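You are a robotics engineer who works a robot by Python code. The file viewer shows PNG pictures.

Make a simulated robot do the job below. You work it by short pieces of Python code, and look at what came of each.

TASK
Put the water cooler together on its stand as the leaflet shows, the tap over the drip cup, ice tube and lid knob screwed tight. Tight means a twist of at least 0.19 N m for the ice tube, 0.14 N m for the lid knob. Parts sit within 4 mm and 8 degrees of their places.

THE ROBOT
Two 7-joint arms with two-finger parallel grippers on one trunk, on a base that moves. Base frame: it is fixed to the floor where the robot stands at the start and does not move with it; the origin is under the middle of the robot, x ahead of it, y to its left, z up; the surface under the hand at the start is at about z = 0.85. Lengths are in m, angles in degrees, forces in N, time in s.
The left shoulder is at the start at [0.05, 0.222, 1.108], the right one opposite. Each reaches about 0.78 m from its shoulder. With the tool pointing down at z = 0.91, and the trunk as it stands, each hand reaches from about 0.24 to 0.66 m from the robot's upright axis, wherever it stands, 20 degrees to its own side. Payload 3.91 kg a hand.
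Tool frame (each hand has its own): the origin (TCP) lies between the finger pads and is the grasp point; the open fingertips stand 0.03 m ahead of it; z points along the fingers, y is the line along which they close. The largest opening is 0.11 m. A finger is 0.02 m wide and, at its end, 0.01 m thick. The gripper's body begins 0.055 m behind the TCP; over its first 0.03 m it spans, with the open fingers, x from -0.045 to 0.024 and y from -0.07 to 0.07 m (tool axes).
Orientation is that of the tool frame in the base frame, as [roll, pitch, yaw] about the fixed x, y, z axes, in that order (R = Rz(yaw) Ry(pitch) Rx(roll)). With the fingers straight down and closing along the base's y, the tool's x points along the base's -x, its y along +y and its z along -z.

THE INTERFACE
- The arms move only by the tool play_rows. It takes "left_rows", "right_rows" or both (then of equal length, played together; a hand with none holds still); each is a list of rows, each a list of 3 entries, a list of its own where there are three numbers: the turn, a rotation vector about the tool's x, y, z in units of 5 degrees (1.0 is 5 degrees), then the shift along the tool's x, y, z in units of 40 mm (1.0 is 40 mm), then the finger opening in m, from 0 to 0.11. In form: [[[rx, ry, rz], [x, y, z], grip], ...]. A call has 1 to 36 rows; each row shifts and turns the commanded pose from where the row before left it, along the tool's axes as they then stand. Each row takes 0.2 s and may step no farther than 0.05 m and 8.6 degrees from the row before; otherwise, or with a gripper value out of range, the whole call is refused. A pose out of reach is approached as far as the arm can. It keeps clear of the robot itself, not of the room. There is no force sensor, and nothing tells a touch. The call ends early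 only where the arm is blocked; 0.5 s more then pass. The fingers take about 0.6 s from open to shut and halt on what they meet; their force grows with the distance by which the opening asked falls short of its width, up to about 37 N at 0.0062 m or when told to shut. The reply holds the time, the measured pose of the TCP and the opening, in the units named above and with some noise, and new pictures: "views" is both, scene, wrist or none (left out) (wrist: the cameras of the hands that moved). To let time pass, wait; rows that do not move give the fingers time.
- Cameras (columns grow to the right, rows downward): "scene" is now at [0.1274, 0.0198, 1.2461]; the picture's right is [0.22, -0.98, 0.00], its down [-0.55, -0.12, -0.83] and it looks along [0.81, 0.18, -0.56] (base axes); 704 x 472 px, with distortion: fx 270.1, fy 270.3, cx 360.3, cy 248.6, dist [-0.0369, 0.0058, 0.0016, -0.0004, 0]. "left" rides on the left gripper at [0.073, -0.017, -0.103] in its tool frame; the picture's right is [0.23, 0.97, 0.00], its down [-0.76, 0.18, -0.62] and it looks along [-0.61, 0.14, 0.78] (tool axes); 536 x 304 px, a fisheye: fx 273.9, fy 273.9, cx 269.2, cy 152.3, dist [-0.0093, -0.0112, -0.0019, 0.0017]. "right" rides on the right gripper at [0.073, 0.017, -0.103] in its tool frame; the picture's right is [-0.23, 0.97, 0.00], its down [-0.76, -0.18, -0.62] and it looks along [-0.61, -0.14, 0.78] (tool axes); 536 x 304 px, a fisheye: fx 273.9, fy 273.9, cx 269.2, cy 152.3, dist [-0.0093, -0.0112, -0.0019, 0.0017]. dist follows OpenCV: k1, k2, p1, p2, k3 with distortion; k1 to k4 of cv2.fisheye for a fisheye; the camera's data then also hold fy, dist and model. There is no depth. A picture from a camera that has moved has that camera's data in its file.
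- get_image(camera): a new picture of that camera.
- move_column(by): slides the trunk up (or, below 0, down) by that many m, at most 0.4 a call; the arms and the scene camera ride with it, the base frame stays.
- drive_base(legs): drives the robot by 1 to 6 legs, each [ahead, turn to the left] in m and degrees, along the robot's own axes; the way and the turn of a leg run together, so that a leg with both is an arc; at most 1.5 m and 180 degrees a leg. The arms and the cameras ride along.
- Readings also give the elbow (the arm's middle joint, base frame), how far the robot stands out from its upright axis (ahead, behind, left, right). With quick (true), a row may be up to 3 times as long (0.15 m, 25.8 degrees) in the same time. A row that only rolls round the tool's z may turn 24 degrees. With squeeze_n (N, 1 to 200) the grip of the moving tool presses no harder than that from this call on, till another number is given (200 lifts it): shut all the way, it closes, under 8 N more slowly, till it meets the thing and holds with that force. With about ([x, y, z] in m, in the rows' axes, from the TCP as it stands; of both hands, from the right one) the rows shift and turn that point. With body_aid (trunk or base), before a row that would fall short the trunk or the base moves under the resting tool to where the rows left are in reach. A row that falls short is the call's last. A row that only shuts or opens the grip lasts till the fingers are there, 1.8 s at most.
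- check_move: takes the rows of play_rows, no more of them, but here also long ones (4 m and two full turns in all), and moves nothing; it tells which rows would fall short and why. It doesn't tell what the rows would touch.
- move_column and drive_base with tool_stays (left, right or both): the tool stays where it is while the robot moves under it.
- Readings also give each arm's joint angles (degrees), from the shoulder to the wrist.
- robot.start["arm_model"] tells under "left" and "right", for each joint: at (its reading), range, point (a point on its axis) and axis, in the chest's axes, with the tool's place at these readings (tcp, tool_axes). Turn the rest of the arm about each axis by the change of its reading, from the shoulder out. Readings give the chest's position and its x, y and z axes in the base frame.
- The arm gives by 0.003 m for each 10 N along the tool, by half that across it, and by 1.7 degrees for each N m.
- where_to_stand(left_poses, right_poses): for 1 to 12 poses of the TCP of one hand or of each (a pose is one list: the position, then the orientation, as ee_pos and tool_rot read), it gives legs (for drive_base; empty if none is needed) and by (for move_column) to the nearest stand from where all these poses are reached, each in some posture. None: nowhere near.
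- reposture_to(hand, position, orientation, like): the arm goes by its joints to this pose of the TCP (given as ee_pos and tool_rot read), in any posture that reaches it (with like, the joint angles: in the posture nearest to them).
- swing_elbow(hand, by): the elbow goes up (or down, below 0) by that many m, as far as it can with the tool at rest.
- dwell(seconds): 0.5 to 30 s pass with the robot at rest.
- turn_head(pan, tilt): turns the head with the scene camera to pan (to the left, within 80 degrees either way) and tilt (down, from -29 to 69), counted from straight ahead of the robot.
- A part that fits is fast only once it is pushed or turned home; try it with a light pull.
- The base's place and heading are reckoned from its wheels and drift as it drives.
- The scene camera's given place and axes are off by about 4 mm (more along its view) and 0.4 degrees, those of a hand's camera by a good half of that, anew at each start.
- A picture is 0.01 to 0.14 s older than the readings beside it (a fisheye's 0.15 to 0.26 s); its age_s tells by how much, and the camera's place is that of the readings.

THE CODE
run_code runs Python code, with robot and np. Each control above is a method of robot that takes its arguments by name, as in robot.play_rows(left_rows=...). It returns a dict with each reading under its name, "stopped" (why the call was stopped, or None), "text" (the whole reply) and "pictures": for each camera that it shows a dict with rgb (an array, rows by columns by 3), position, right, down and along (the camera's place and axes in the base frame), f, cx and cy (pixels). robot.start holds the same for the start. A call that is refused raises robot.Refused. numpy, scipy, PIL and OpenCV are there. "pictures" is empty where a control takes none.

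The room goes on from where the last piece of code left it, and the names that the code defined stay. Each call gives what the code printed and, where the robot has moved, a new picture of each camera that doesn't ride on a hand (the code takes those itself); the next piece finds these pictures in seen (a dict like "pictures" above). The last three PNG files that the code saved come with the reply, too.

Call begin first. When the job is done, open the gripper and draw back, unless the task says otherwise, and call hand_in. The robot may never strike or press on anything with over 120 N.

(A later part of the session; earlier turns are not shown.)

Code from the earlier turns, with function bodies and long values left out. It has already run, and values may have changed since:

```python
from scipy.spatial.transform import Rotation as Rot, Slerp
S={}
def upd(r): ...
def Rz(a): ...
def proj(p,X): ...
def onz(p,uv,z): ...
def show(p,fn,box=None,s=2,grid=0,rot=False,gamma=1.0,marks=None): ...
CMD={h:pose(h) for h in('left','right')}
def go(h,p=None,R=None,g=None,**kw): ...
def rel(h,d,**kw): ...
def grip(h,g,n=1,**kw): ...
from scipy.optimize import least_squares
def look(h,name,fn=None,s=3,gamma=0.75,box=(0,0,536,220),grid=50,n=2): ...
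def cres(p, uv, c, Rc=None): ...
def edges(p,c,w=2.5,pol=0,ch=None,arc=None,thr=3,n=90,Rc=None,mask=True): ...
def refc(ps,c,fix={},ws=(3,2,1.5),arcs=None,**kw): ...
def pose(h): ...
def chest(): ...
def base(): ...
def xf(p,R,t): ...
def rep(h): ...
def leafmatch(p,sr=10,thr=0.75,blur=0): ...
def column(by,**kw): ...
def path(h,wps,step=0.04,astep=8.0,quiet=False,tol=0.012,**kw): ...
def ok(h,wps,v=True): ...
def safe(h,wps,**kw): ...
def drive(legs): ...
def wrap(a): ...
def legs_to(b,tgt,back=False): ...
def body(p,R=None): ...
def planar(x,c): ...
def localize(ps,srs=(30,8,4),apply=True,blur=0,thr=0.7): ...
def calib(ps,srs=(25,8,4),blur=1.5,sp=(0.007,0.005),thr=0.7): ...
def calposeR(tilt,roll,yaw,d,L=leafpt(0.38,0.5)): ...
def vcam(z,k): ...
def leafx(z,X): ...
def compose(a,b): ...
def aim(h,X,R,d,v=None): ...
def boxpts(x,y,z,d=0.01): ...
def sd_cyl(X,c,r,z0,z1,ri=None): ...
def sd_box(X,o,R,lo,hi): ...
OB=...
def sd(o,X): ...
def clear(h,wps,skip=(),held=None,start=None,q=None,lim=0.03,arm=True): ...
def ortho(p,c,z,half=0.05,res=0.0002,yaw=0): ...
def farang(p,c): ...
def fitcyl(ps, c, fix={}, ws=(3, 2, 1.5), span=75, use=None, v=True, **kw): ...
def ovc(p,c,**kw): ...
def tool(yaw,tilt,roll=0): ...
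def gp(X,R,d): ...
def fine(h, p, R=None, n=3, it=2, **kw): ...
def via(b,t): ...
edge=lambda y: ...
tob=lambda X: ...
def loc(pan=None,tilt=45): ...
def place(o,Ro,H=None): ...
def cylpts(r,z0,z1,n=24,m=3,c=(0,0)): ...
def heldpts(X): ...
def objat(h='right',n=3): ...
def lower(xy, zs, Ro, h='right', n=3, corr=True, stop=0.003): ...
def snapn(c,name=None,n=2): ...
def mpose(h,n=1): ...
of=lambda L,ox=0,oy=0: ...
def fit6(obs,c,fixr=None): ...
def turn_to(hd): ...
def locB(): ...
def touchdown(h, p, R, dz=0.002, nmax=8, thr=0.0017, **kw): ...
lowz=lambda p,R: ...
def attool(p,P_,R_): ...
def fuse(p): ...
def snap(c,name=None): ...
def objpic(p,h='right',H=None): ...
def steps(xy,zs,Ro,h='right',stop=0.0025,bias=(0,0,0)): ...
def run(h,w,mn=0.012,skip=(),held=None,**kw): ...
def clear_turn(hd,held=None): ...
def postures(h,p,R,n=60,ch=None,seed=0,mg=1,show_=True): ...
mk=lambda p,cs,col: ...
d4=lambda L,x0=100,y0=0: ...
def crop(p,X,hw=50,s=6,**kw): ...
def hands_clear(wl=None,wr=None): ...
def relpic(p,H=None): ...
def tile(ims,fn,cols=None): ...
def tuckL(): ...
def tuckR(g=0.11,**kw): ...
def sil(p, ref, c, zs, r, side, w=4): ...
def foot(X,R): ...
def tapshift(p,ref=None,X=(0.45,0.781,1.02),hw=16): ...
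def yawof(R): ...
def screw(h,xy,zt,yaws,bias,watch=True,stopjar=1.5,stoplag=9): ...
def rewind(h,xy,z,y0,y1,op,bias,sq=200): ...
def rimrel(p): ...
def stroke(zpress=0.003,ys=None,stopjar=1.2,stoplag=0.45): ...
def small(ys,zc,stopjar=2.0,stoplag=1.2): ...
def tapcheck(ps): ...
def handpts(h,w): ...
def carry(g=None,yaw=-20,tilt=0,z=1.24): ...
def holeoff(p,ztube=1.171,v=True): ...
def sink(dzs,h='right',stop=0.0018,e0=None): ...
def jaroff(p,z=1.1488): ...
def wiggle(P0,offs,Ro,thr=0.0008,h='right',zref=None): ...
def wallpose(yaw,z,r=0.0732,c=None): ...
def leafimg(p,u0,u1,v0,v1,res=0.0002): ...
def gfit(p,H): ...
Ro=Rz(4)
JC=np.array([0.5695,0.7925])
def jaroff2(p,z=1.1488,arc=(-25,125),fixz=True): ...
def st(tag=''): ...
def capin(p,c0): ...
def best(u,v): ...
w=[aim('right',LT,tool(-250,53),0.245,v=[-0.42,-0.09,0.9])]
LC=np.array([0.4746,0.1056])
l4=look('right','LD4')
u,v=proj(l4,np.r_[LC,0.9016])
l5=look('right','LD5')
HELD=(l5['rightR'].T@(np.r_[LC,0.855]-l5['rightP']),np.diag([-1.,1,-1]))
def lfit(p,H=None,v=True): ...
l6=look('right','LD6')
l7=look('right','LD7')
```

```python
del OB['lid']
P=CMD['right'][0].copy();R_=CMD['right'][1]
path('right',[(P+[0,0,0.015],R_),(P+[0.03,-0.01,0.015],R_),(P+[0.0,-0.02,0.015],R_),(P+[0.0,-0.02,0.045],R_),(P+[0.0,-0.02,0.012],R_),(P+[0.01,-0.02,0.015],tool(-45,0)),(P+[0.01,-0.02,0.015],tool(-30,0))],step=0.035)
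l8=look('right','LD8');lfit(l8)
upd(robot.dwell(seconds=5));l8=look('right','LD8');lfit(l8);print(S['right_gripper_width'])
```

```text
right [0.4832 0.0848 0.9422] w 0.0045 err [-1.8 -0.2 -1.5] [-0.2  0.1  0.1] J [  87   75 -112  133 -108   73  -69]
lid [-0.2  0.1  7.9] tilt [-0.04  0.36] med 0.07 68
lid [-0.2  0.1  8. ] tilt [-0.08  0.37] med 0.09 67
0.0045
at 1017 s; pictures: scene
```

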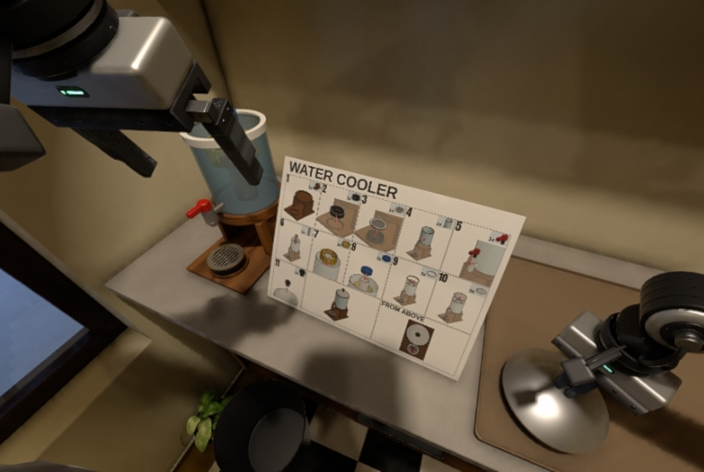

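```python
HELD=(np.array([-0.0006,0.0007,0.0672]),np.diag([-1.,1,-1]))
hp=heldpts(np.vstack([cylpts(0.0784,0.0045,0.0085,n=48,m=2),cylpts(0.068,0,0.004,n=48,m=1),cylpts(0.04,0.03,0.03,n=16,m=1)]))
run('right',[([0.53,0.06,1.0],tool(-30,0)),([0.58,0.06,1.2],tool(-30,0)),body([0.44,-0.28,1.25],tool(-50,0))],held=hp,step=0.025)
lfit(look('right',None))
assert clear_turn(105,hp)>0.03
turn_to(105);p=locB();print(base())
l9=look('right','LD9');lfit(l9);print(S['right_gripper_width'])
Ro=Rz(25)
w=[place([0.50,0.76,1.195],Ro),place(np.r_[JC,1.195],Ro)];clear('right',w,held=hp);print(ok('right',w))
```

```text
clear mm:  | ik 0.0 [118.  51. -90.  89. -72. 111. -89.]
right [0.6227 0.1316 1.2494] w 0.0045 err [ 0.1 -0.3 -0.6] [-0.2  0.1  0. ] J [122  51 -97  90 -69 108 -90]
lid [-0.1 -0.1  8. ] tilt [-0.12  0.29] med 0.06 73
turn clear: shelf/rightwrist 29, shelf/rightarm 33, gasket/rightheld 46, jar/rightheld 53
Traceback (most recent call last):
  File "code166", line 5, in <module>
    assert clear_turn(105,hp)>0.03
           ^^^^^^^^^^^^^^^^^^^^^^^
AssertionError
at 1022 s; pictures: scene
```

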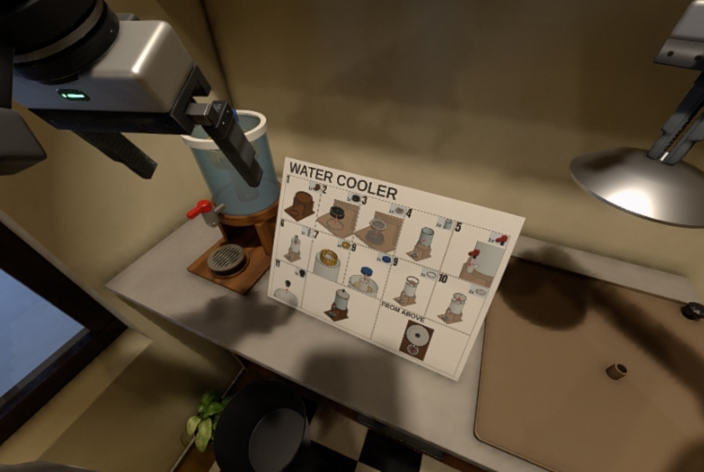

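```python
run('right',[body([0.40,-0.22,1.25],tool(-50,0))],held=hp,step=0.025)
assert clear_turn(105,hp)>0.04
turn_to(105);p=locB();print(base())
l9=look('right','LD9');lfit(l9);print(S['right_gripper_width'])
Ro=Rz(25)
w=[place([0.50,0.76,1.195],Ro),place(np.r_[JC,1.195],Ro)];clear('right',w,held=hp);print(ok('right',w))
```

```text
clear mm:  | ik 0.0 [124.  49. -96. 101. -64. 105. -76.]
right [0.5655 0.1743 1.2502] w 0.0045 err [ 1.  -0.4  0.2] [-0.2  0.  -0. ] J [125  49 -96 100 -63 105 -76]
turn clear: leaflet/rightheld 54, shelf/rightarm 90, leaflet/rightfing 92, shelf/rightwrist 93
drive None  [  0.1156   0.2431 104.2748]
loc dx,dy mm [ 0.7474 -0.2924] deg -2.068 n 101 med 0.1
base [  0.1162   0.2429 102.2066]
[  0.1162   0.2429 102.2066]
lid [-0.1  0.3  8.1] tilt [-0.56  0.26] med 0.17 71
0.0045
clear mm: cap/held 14, tube/held 23 | ik 0.0 [ 129.   57. -113.   43.  -84.  112. -120.]
True
at 1030 s; pictures: scene
```

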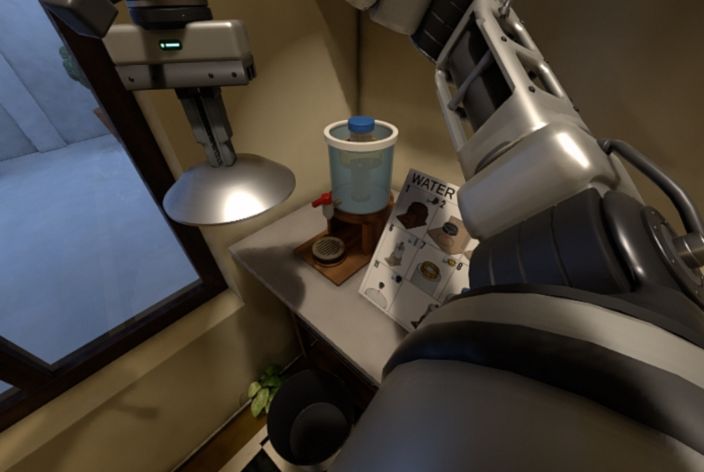

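```python
Ro=Rz(25)
def gview(off,name,arc):
    run('right',[place(np.r_[JC+(Ro@np.r_[off,0])[:2],1.196],Ro)],held=hp,step=0.025,mn=0.01)
    a=look('right',name)
    c=refc([a],[*JC,1.1555,0.0804],fix={3:0.0804,2:1.1555},ws=(5,3,2),arcs=[arc],pol=-1)
    c2=refc([a],[*c[:2],1.1555,0.0694],fix={3:0.0694,2:1.1555},ws=(3,2),arcs=[arc],pol=1)
    c3=refc([a],c,fix={3:0.0804},ws=(3,2),arcs=[arc],pol=-1)
    print('hand err',np.round((a['rightP']-CMD['right'][0])*1000,1))
    return a,c
a1,c1=gview([-0.11,0.0],'LD10',(-75,125))
a2,c2=gview([-0.04,-0.09],'LD11',(20,200))
tile([show(a,None,s=3,gamma=0.75,box=(0,0,536,220),grid=50,marks=mk(a,[c],(255,0,0))) for a,c in((a1,c1),(a2,c2))],'a.png',1)
```

```text
clear mm: cap/held 20 | ik 0.0 [ 134.   65. -110.   77.  -77.  114.  -92.]
right [0.4703 0.7437 1.2633] w 0.0045 err [ 0.7 -1.4  0.1] [-0.   0.1  0.3] J [ 133   66 -108   77  -78  115  -92]
circle [0.532  0.7844 1.1555 0.0804] med px 0.29 n 10
circle [0.5317 0.7828 1.1555 0.0694] med px 0.53 n 7
circle [0.5392 0.7885 1.1492 0.0804] med px 0.27 n 14
hand err [ 0.  -1.  -0.3]
clear mm: cap/held 16, tube/held 25 | ik 0.0007 [ 169.   73. -146.   76.  -77.  114. -107.]
right [0.57   0.693  1.2612] w 0.0045 err [-1.  -0.1 -2. ] [-0.1  0.  -0.2] J [ 167   74 -143   77  -79  116 -106]
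circle [0.5705 0.7928 1.1555 0.0804] med px 0.06 n 53
circle [0.5699 0.7921 1.1555 0.0694] med px 0.07 n 63
circle [0.5705 0.7929 1.1555 0.0804] med px 0.06 n 53
hand err [-0.6 -0.6 -1.3]
at 1036 s; pictures: scene, a.png
```

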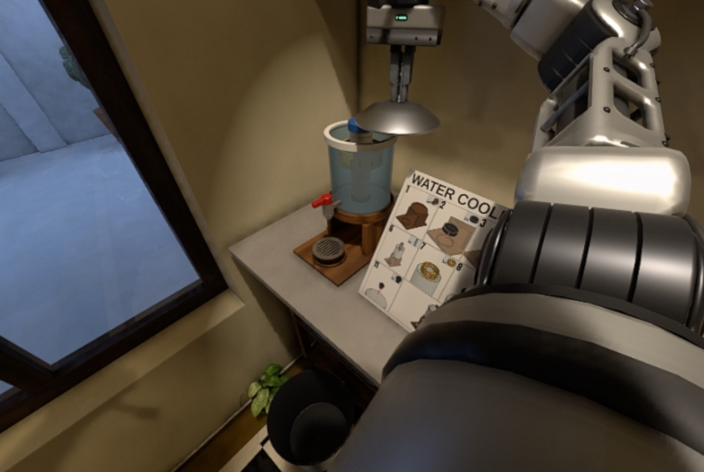

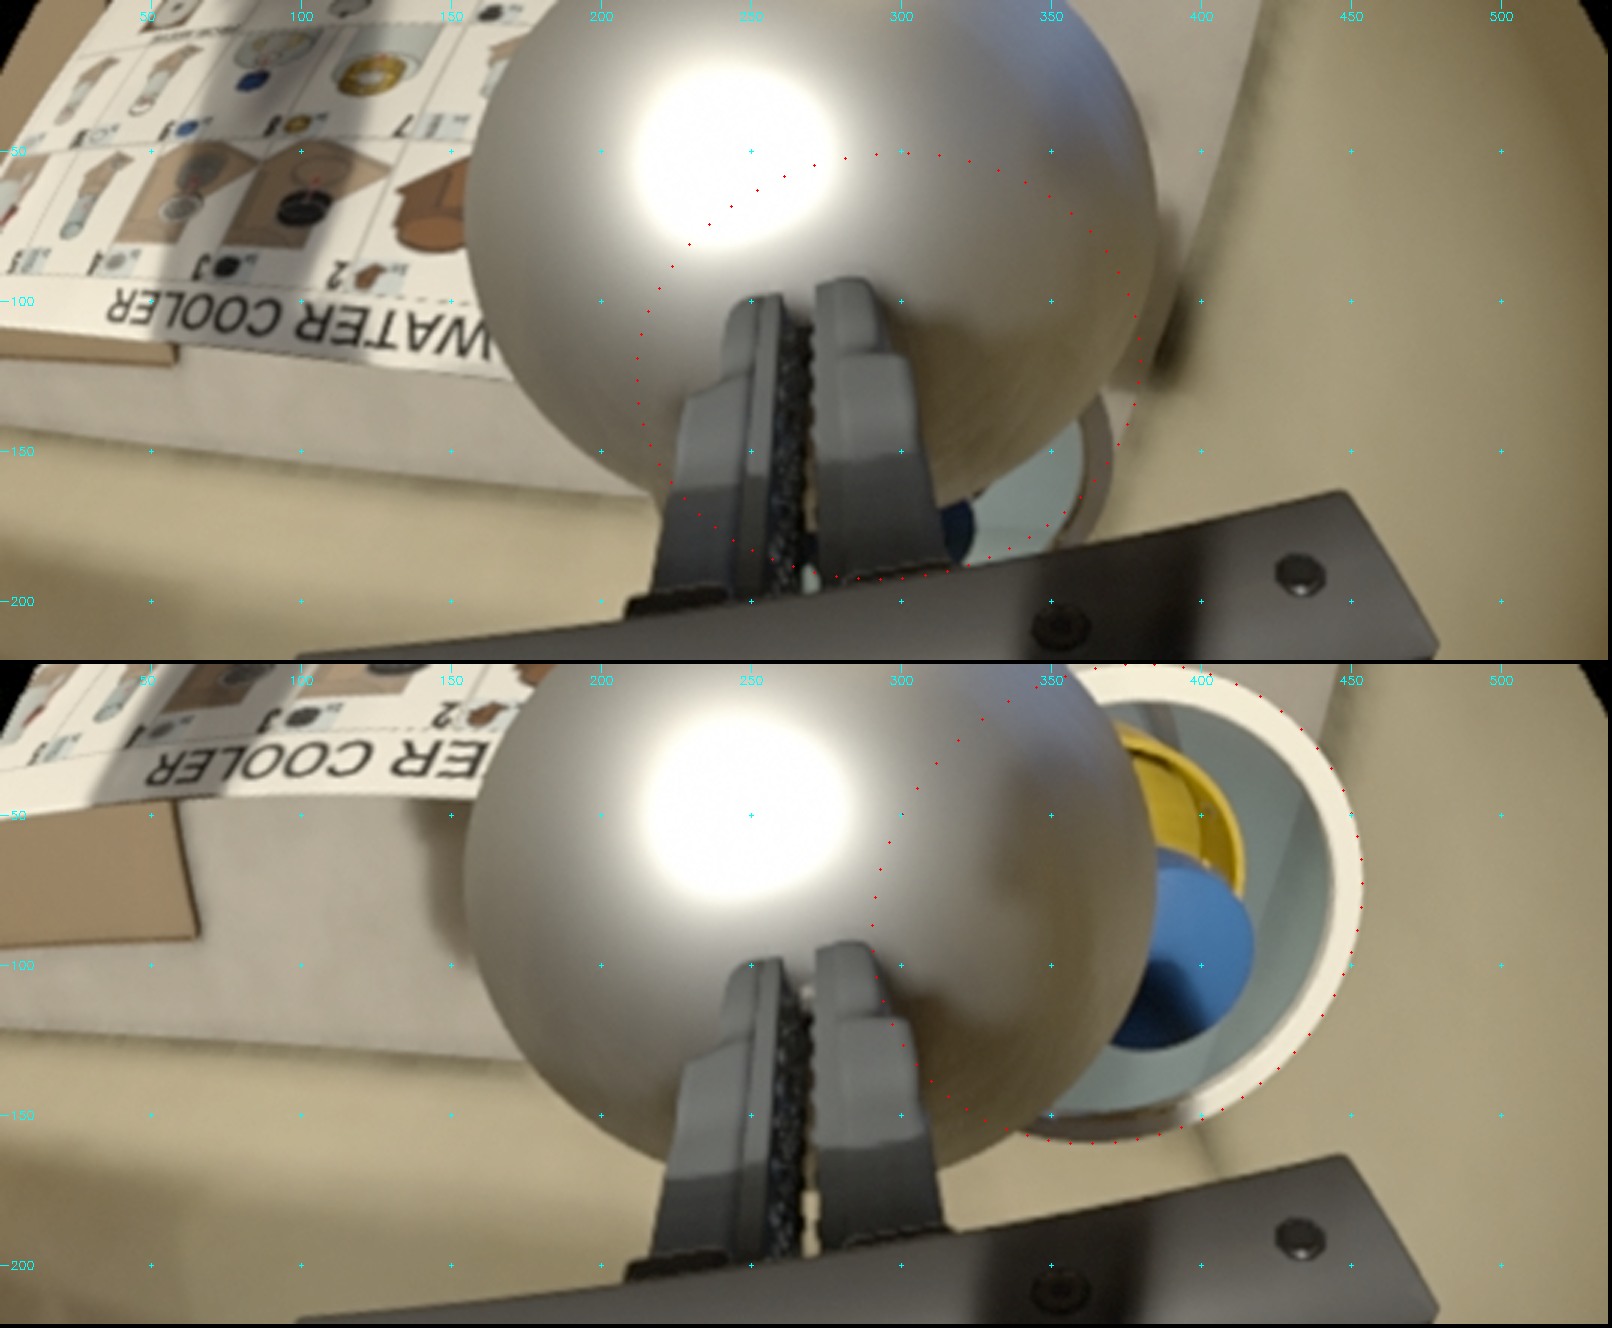

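```python
JC=np.array([0.5702,0.7925])
run('right',[place(np.r_[JC,1.196],Ro),place(np.r_[JC,1.170],Ro)],held=hp,step=0.02,mn=0.005,skip=('cap','tube'))
wl=[([0.06,0.64,1.15],tool(65,38)),aim('left',[0.569,0.792,1.15],tool(38,68),0.45,v=[-0.36,0.08,0.93])]
print(wl[-1][0])
clear('left',wl);print(ok('left',wl))
```

```text
clear mm: gasket/held 16, jar/held 21 | ik 0.0 [ 139.   57. -138.   49.  -69.  103. -119.]
right [0.5696 0.792  1.2359] w 0.0045 err [-0.3  0.4 -1.3] [-0.   0.1 -0.2] J [ 136   58 -131   48  -73  104 -118]
[0.3241 0.5765 1.1857]
clear mm:  | ik 0.0 [ 94. -12. -88. 109.  30. -60.  77.]
True
at 1037 s; pictures: scene
```

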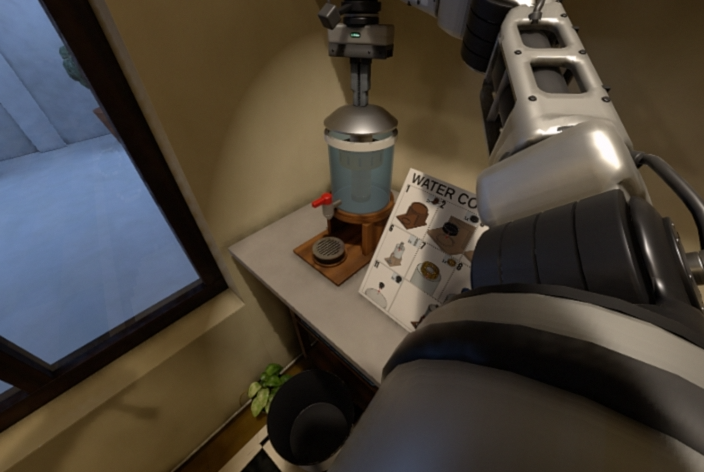

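```python
wl=[([0.06,0.64,1.15],tool(65,38)),aim('left',[0.569,0.792,1.15],tool(28,68),0.43,v=[-0.36,0.08,0.93])]
print(wl[-1][0],S['right_elbow']);hands_clear(wl[-1]);run('left',wl)
b=look('left','LD12');print(b['position'])
a=look('right',None);xl,_,_=lfit(a);o=a['rightP']+a['rightR']@HELD[0];print(o)
tile([crop(b,[*JC,1.16],70,10,gamma=0.75,marks=mk(b,[[*JC,1.1555,0.0804]],(255,0,0))+mk(b,[[o[0],o[1],o[2]+0.0045,0.0784],[o[0],o[1],o[2],0.068]],(0,255,0)))],'a.png',1)
```

```text
[0.3072 0.6331 1.1854] [0.5046, 0.5393, 1.3494]
hands apart 224
clear mm:  | ik 0.0 [ 91.  -4. -87. 101.  42. -39.  54.]
left [0.3073 0.6329 1.1856] w 0.1101 err [ 0.  -0.2  0.2] [ 0.1 -0.  -0.2] J [ 91  -4 -86 101  43 -39  53]
[0.2038 0.5588 1.156 ]
lid [-0.1 -0.1  8. ] tilt [-0.01  0.24] med 0.09 75
[0.5696 0.7922 1.1682]
at 1042 s; pictures: scene, a.png
```

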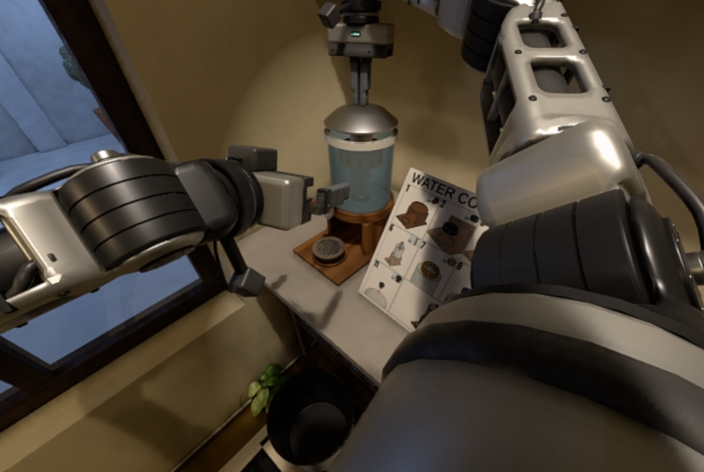

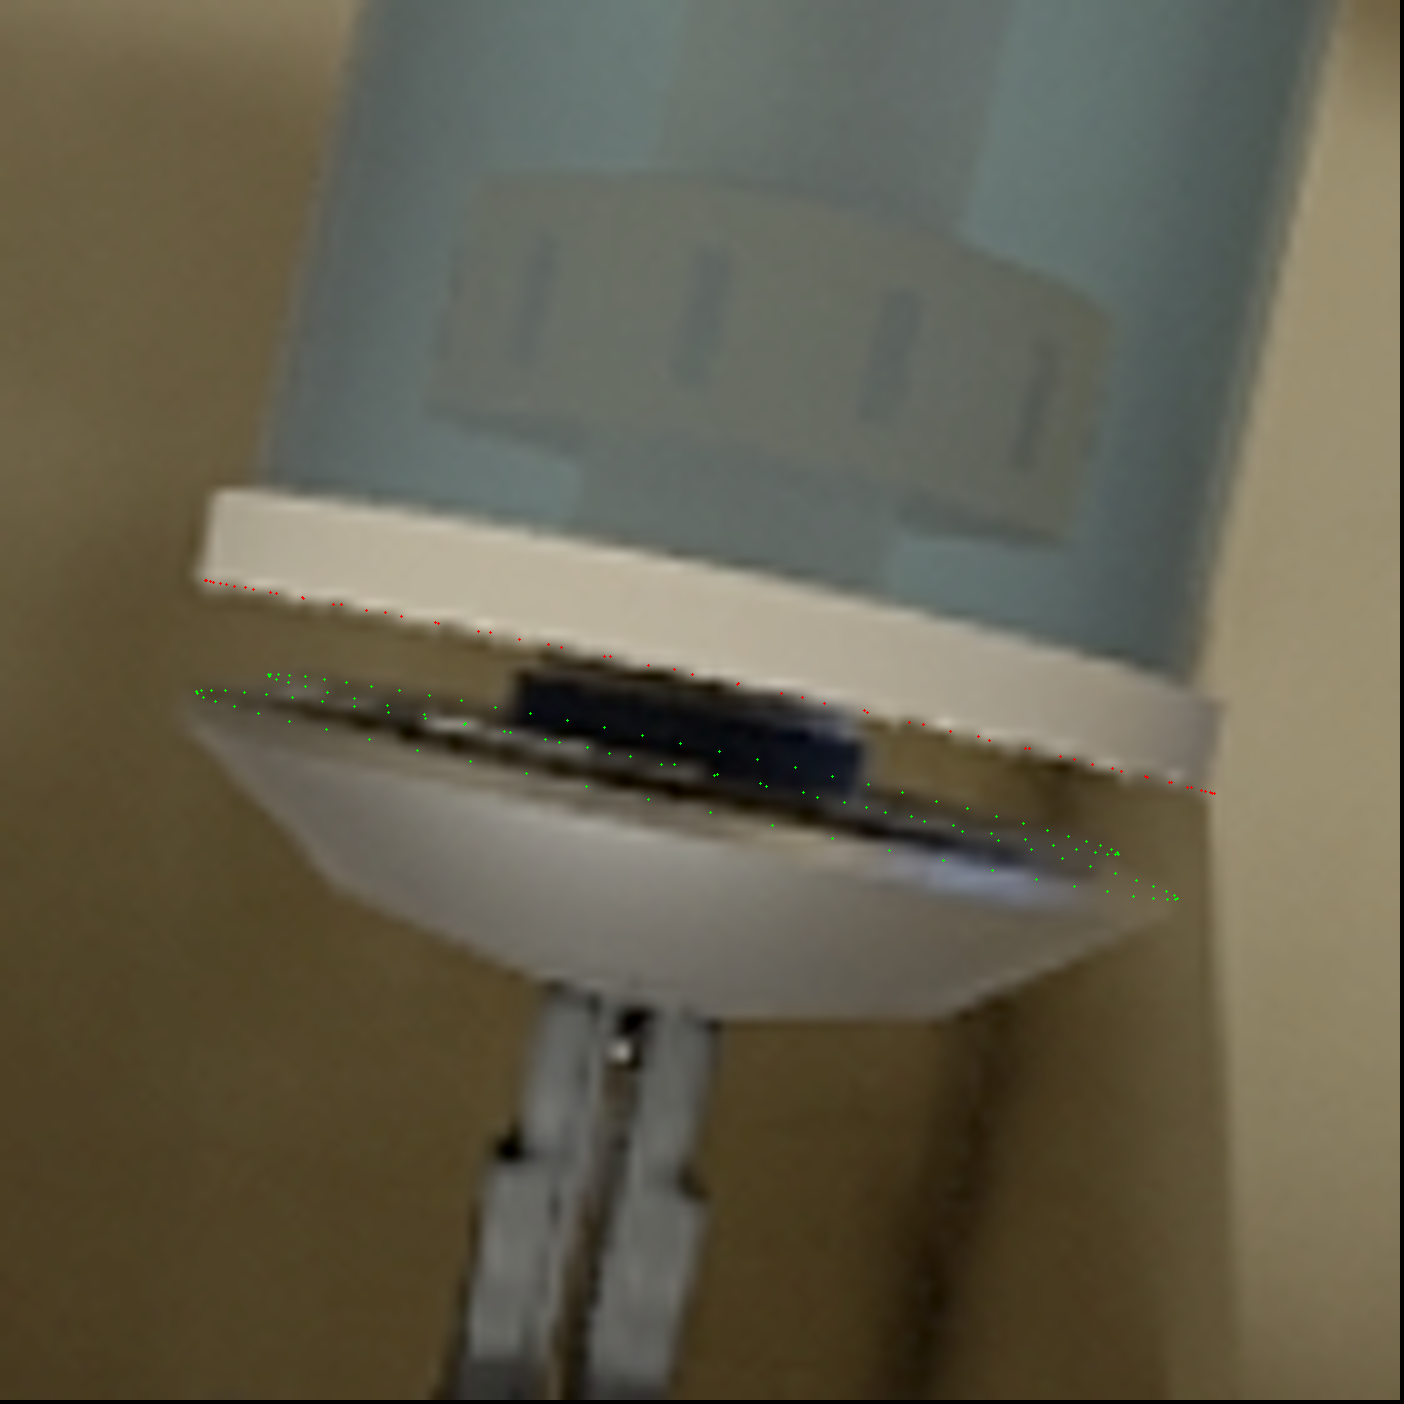

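```python
go('right',*place(np.r_[JC+[0.0004,0],1.160],Ro),step=0.006,quiet=True)
ims=[]
for k in range(9):
    rel('right',[0,0,-0.0015],quiet=True);p=st();x,_,_=lfit(p)
    b=snap('left');ims.append(crop(b,[*JC,1.16],62,5,gamma=0.75)[170:480])
    if p['rightP'][2]-CMD['right'][0][2]>0.0012 or abs(x[3])>0.03 or abs(x[4])>0.03: break
tile(ims,'a.png',3)
```

```text
cmd 1.2257 obj z 1.1582 lag [-0.2 -0.6 -0.3] [-0.1  0.1 -0.2] w 0.0045
lid [-0.1 -0.2  8. ] tilt [0.15 0.24] med 0.12 74
 cmd 1.2242 obj z 1.1557 lag [-0.4 -0.2 -1.3] [-0.1  0.  -0.2] w 0.0045
lid [-0.1 -0.2  8. ] tilt [0.17 0.26] med 0.13 76
 cmd 1.2227 obj z 1.1535 lag [-0.2 -0.5 -2. ] [-0.1  0.1 -0.2] w 0.0045
lid [-0.1 -0.1  8.1] tilt [0.05 0.33] med 0.14 76
 cmd 1.2212 obj z 1.1518 lag [ 0.6 -0.2 -2.2] [-0.1  0.  -0.2] w 0.0045
lid [-0.1 -0.   8.2] tilt [0.06 0.39] med 0.14 76
 cmd 1.2197 obj z 1.1511 lag [ 0.8 -1.1 -1.4] [ 0.1 -0.1 -0.2] w 0.0045
lid [-0.1 -0.   8.3] tilt [0.04 0.35] med 0.13 75
 cmd 1.2182 obj z 1.1511 lag [ 0.8 -1.1  0.1] [ 0.1 -0.1 -0.2] w 0.0045
lid [-0.1 -0.   8.3] tilt [0.04 0.36] med 0.12 76
 cmd 1.2167 obj z 1.1511 lag [ 0.7 -1.2  1.6] [ 0.2 -0.  -0.2] w 0.0045
lid [-0.1 -0.1  8.2] tilt [-0.07  0.29] med 0.14 75
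at 1049 s; pictures: scene, a.png
```

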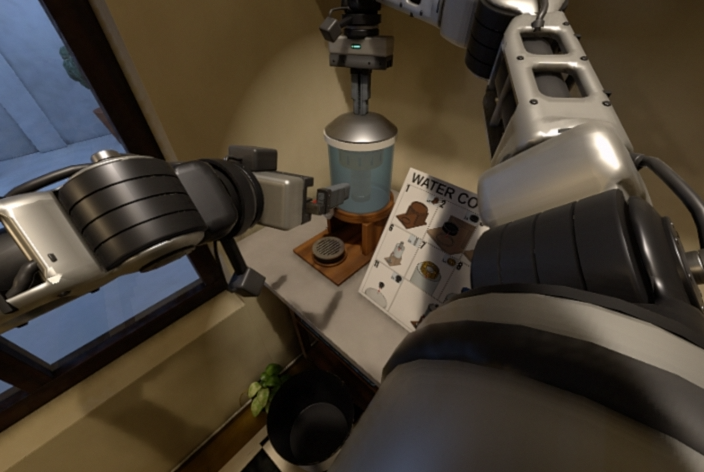

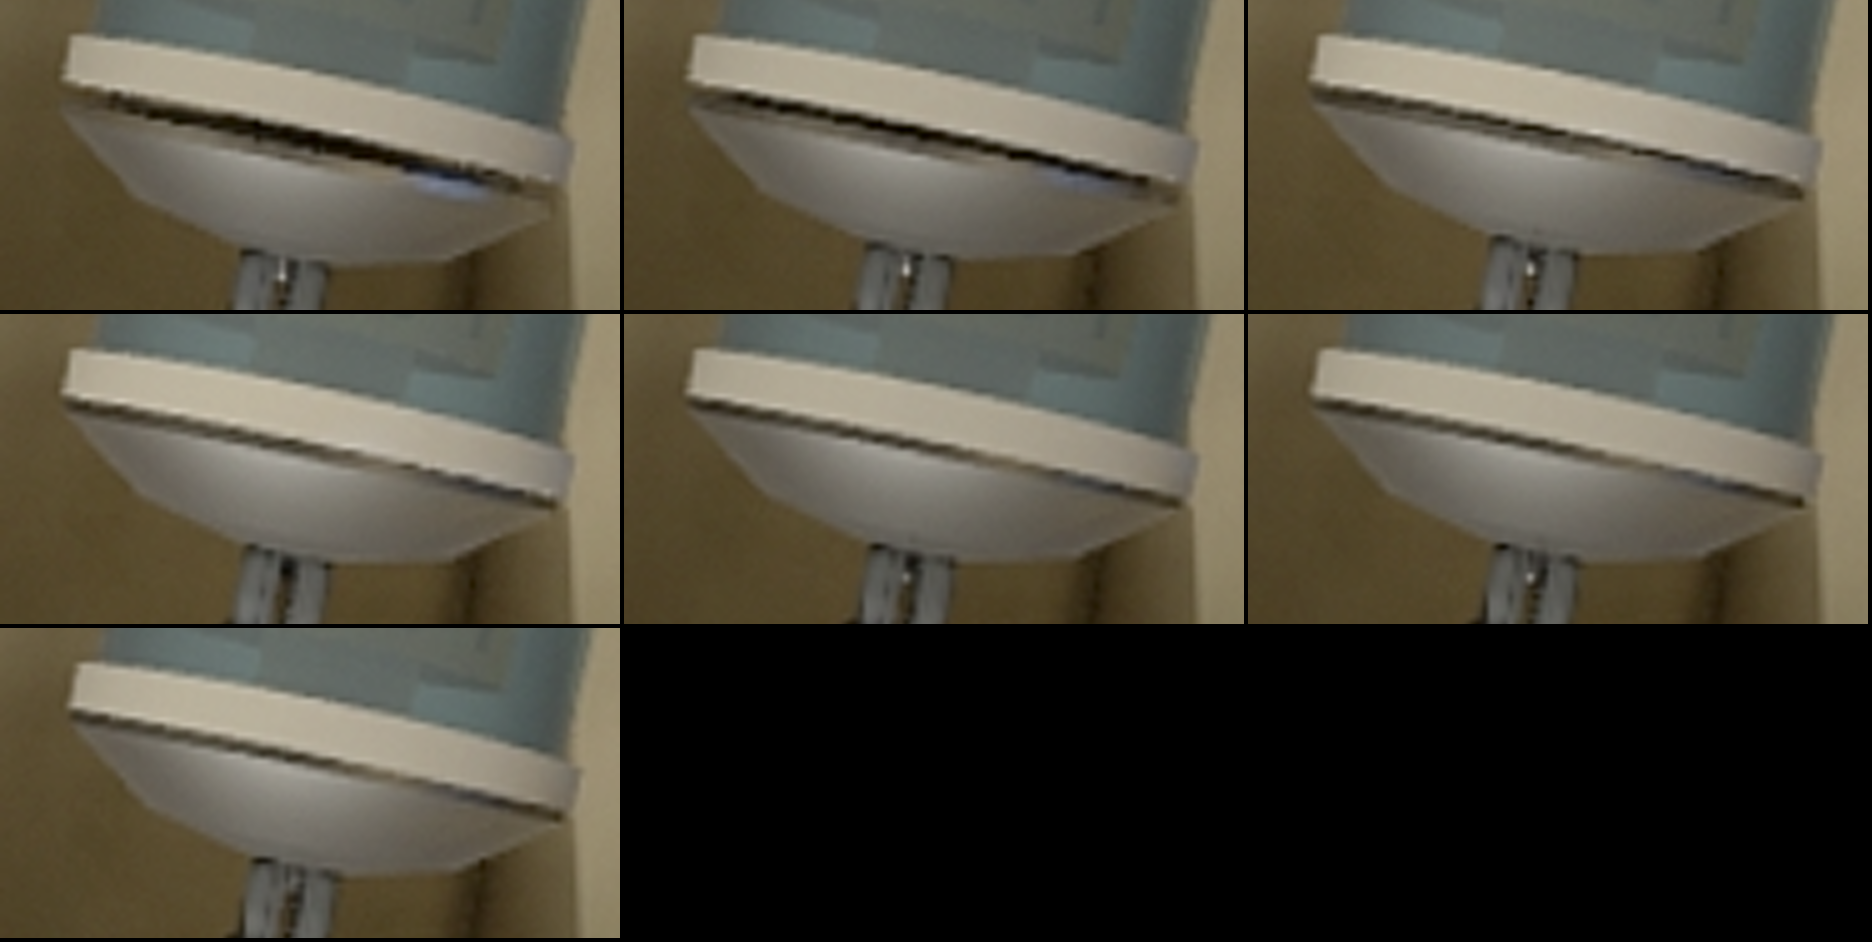

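```python
for dz in [-0.003,-0.003,0.005,0.003]:
    rel('right',[0,0,dz],quiet=True,step=0.004);p=st()
grip('right',0.03)
rel('right',[0,0,0.04],step=0.015)
a=look('right','LD13');b=look('left','LD14')
OB['lid']=('c',JC,0.079,1.155,1.188)
cl=refc([a],[*JC,1.1595,0.0784],fix={2:1.1595,3:0.0784},ws=(1.5,1.2),arcs=[(-100,150)],pol=1)
cg=refc([a],[*JC,1.1555,0.0804],fix={2:1.1555,3:0.0804},ws=(1.5,1.2),arcs=[(-100,150)],pol=-1)
show(a,'a.png',s=5,gamma=0.75,box=(130,0,410,180),grid=50)
tile([crop(b,[*JC,1.15],70,8,gamma=0.75)],'b.png',1)
```

```text
cmd 1.2137 obj z 1.1514 lag [ 0.4 -0.6  4.9] [ 0.2 -0.1 -0.3] w 0.0045
 cmd 1.2107 obj z 1.1521 lag [-0.1 -0.5  8.6] [ 0.4 -0.2 -0.2] w 0.0045
 cmd 1.2157 obj z 1.1522 lag [-0.1 -0.3  3.7] [ 0.2 -0.1 -0.2] w 0.0045
 cmd 1.2187 obj z 1.152 lag [ 0.5 -0.6  0.5] [ 0.  -0.1 -0.2] w 0.0045
grip right 0.0294
right [0.5713 0.792  1.2564] w 0.0299 err [ 1.   0.4 -2.3] [ 0.  -0.1 -0.3] J [ 136   56 -130   44  -74  107 -120]
circle [0.5709 0.7926 1.1595 0.0784] med px 0.05 n 44
circle [0.5708 0.7934 1.1555 0.0804] med px 0.14 n 24
at 1056 s; pictures: scene, a.png, b.png
```

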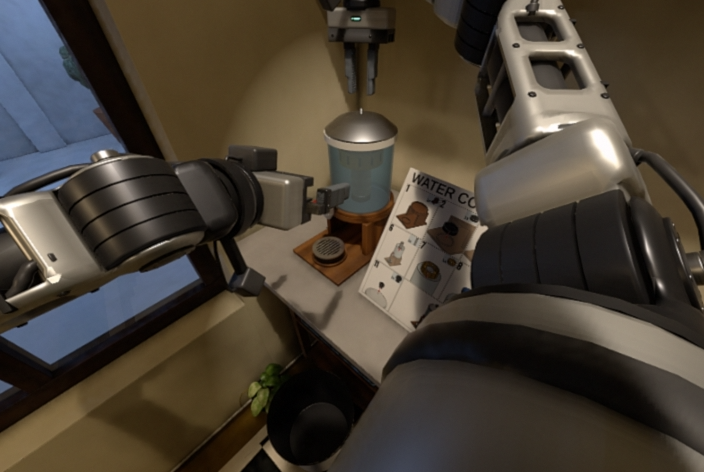

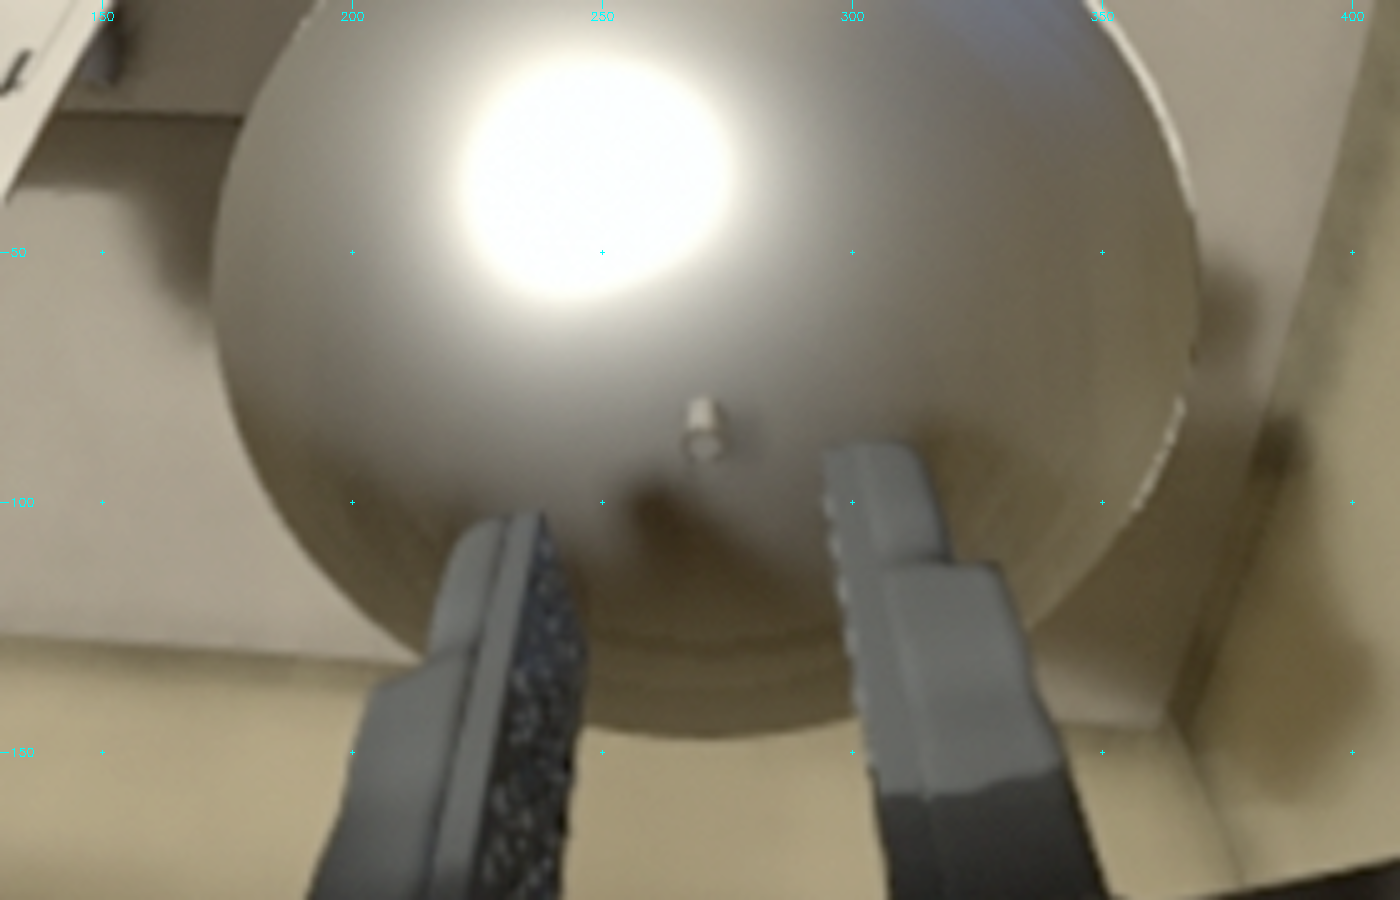

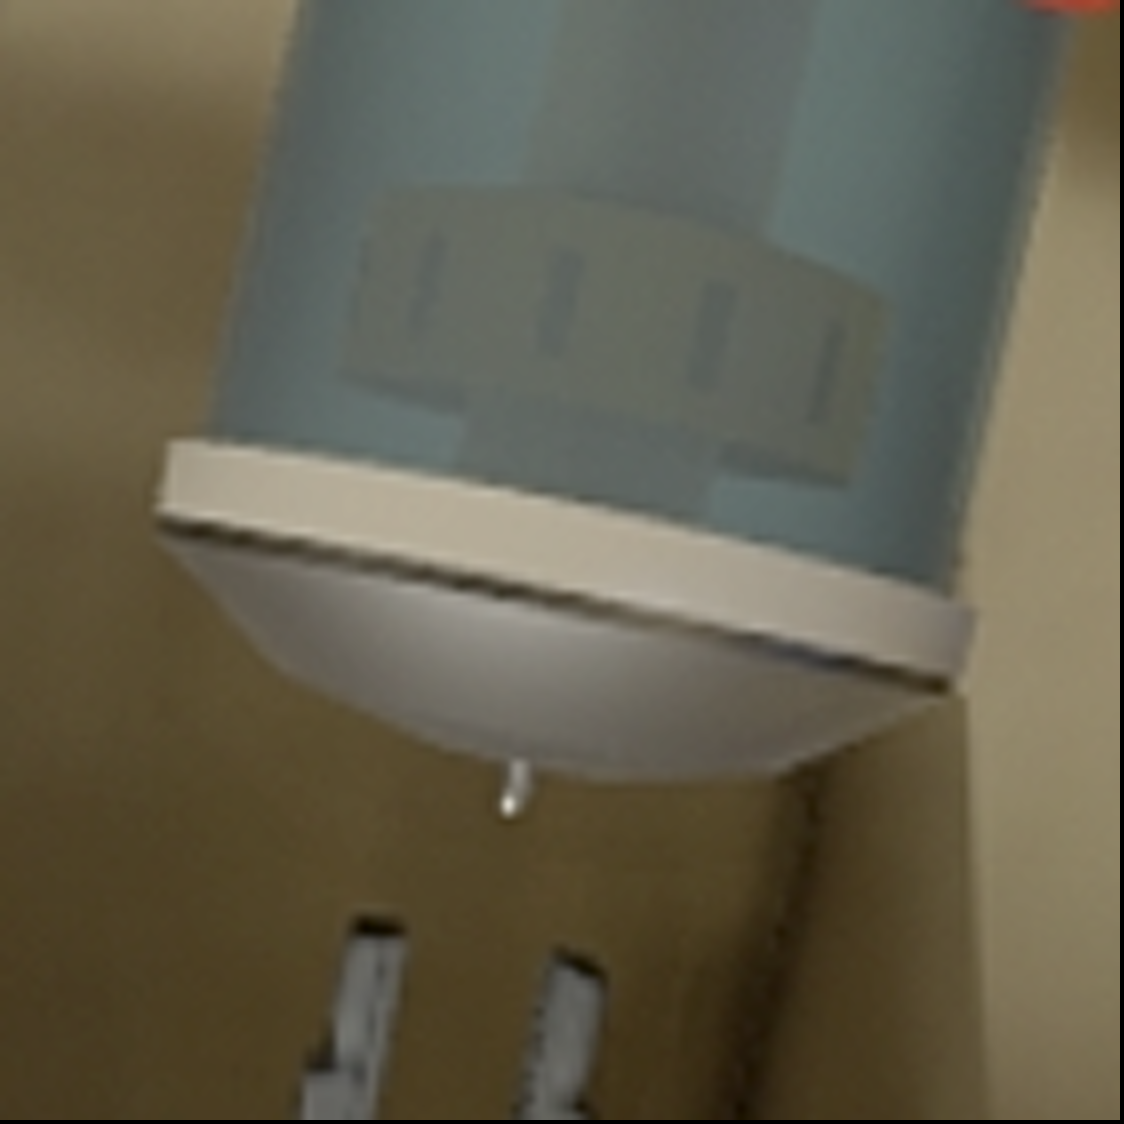

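```python
ST2=onz(a,(270.3,88.3),1.1977);print(ST2)
tuckL();tuckR()
assert clear_turn(35)>0.04
turn_to(34);p=loc(pan=-5);print(base())
KB=np.array([0.785,-0.175,0.875])
run('right',[([0.60,0.05,1.2],tool(-20,10)),aim('right',KB,tool(-30,15),0.21)]);k1=look('right','KN1')
tile([crop(k1,KB,60,8,gamma=0.6,grid=10)],'a.png',1)
```

```text
[0.5711 0.7925 1.1977]
clear mm:  | ik 0.0 [ 117.   63.  -74.  134.  104. -102.   73.]
left [-0.1704  0.5187  1.2406] w 0.1101 err [-1.8 -0.2  0.6] [-0.1  0.1 -0.1] J [ 117   64  -73  134  104 -103   72]
clear mm: lid/fing 26 | ik 0.0 [ 147.   50. -113.  127.  -73.   89.  -90.]
right [0.2344 0.6358 1.2387] w 0.1099 err [-1.2 -1.2 -1.3] [-0.  -0.1 -0. ] J [ 147   50 -112  127  -73   89  -90]
turn clear: leaflet/rightfing 94, shelf/rightarm 95, leaflet/rightarm 176, leaflet/rightbody 178
drive None  [ 0.1109  0.2475 33.1066]
loc dx,dy mm [-0.7993  0.2317] deg 1.593 n 266 med 0.08
base [ 0.1101  0.2477 34.6991]
[ 0.1101  0.2477 34.6991]
clear mm:  | ik 0.0001 [  51.   95.  -73.   69.  -89.   59. -138.]
right hand would fall short: row 1, 2 (row 1: joint 6 at its end (1 is at the shoulder); short by 0.048 m and 7.0 degrees; another posture of the arm reaches the last pose; with body_aid the robot looks for a place from which the rows are in reach)
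Traceback (most recent call last):
  File "code173", line 6, in <module>
    run('right',[([0.60,0.05,1.2],tool(-20,10)),aim('right',KB,tool(-30,15),0.21)]);k1=look('right','KN1')
    ~~~^^^^^^^^^^^^^^^^^^^^^^^^^^^^^^^^^^^^^^^^^^^^^^^^^^^^^^^^^^^^^^^^^^^^^^^^^^^^
  File "code67", line 12, in run
    return safe(h,w,**kw)
  File "code24", line 20, in safe
    if not ok(h,wps): raise RuntimeError('not in reach')
                      ^^^^^^^^^^^^^^^^^^^^^^^^^^^^^^^^^^
RuntimeError: not in reach
at 1068 s; pictures: scene
```

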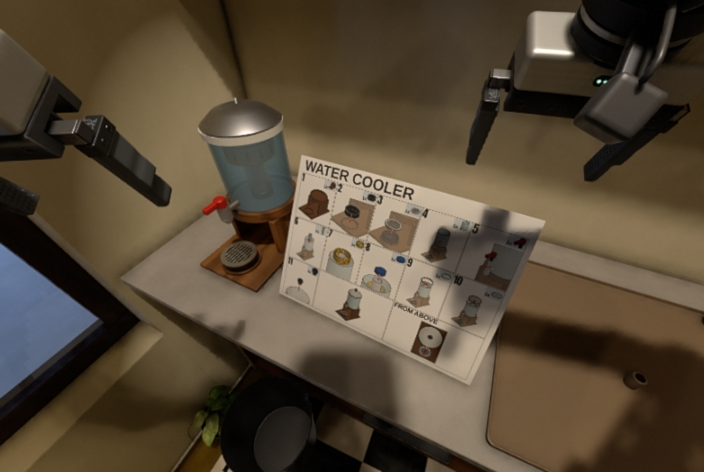

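```python
V=aim('right',KB,tool(-30,15),0.21);print(V[0],CMD['right'][0])
for w in ([([0.63,0.16,1.2],tool(5,15)),([0.68,0.03,1.08],tool(-15,10)),V],[([0.64,0.14,1.17],tool(5,20)),V]):
    d=clear('right',w);o=ok('right',w);print(d,o)
    if o and d>0.02: break
run('right',w);k1=look('right','KN1')
tile([crop(k1,KB,60,8,gamma=0.6,grid=10)],'a.png',1)
```

```text
[ 0.7668 -0.1647  0.9672] [0.5228 0.2855 1.2386]
clear mm:  | ik 0.0 [ 138.  100. -144.   69. -104.   70. -140.]
0.04198198288429268 True
clear mm:  | ik 0.0 [ 138.  100. -144.   69. -104.   70. -140.]
right [ 0.7649 -0.1648  0.9668] w 0.1099 err [-1.9 -0.1 -0.4] [ 0.1  0.1 -0.1] J [ 123   97 -136   69  -99   66 -139]
at 1073 s; pictures: scene, a.png
```

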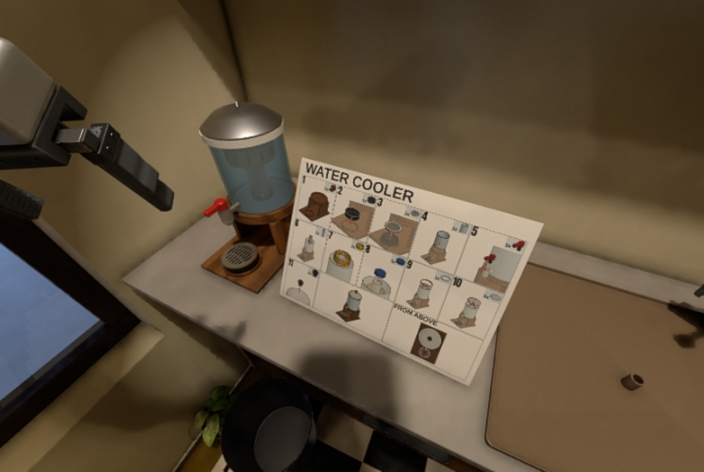

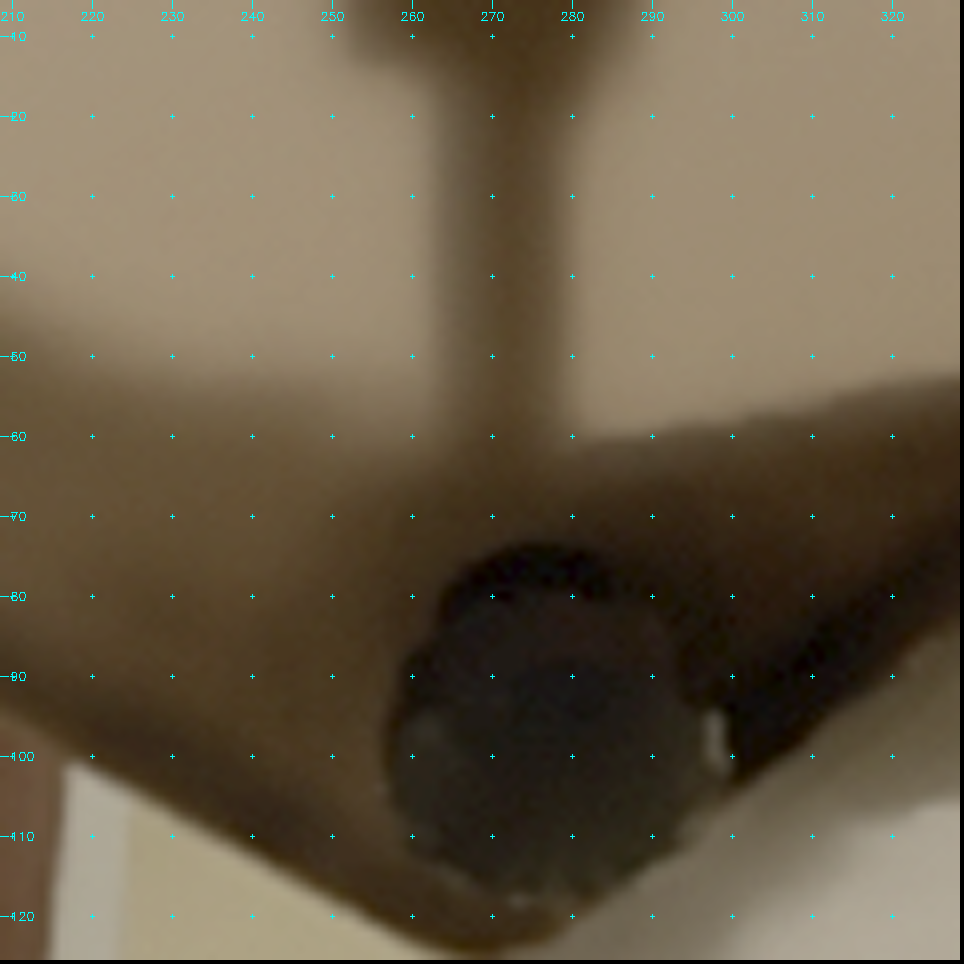

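```python
KB=np.array([0.792,-0.174,0.872])
run('right',[aim('right',KB,tool(-35,50),0.21,v=[-0.4,-0.09,0.91])],mn=0.015);k2=look('right','KN2')
run('right',[([0.76,-0.10,0.96],tool(-60,35)),aim('right',KB,tool(-90,35),0.21,v=[-0.45,-0.09,0.89])],mn=0.015);k3=look('right','KN3')
tile([crop(k,KB,45,10,gamma=0.6,grid=10) for k in(k2,k3)],'a.png',2)
```

```text
clear mm:  | ik 0.0 [ 113.  104. -146.  100. -163.   57.  -73.]
right [ 0.7307 -0.1277  0.9203] w 0.1099 err [-1.   1.7 -0. ] [-0.1  0.   0.1] J [ 103  101 -139  100 -162   56  -69]
clear mm:  | ik 0.0 [  89.   65. -129.   52.  -99.   73.  -61.]
right [ 0.7918 -0.1071  0.9277] w 0.1099 err [-2.1  1.4 -0.6] [ 0.3 -0.  -0.1] J [  87   67 -123   54 -102   75  -60]
at 1078 s; pictures: scene, a.png
```

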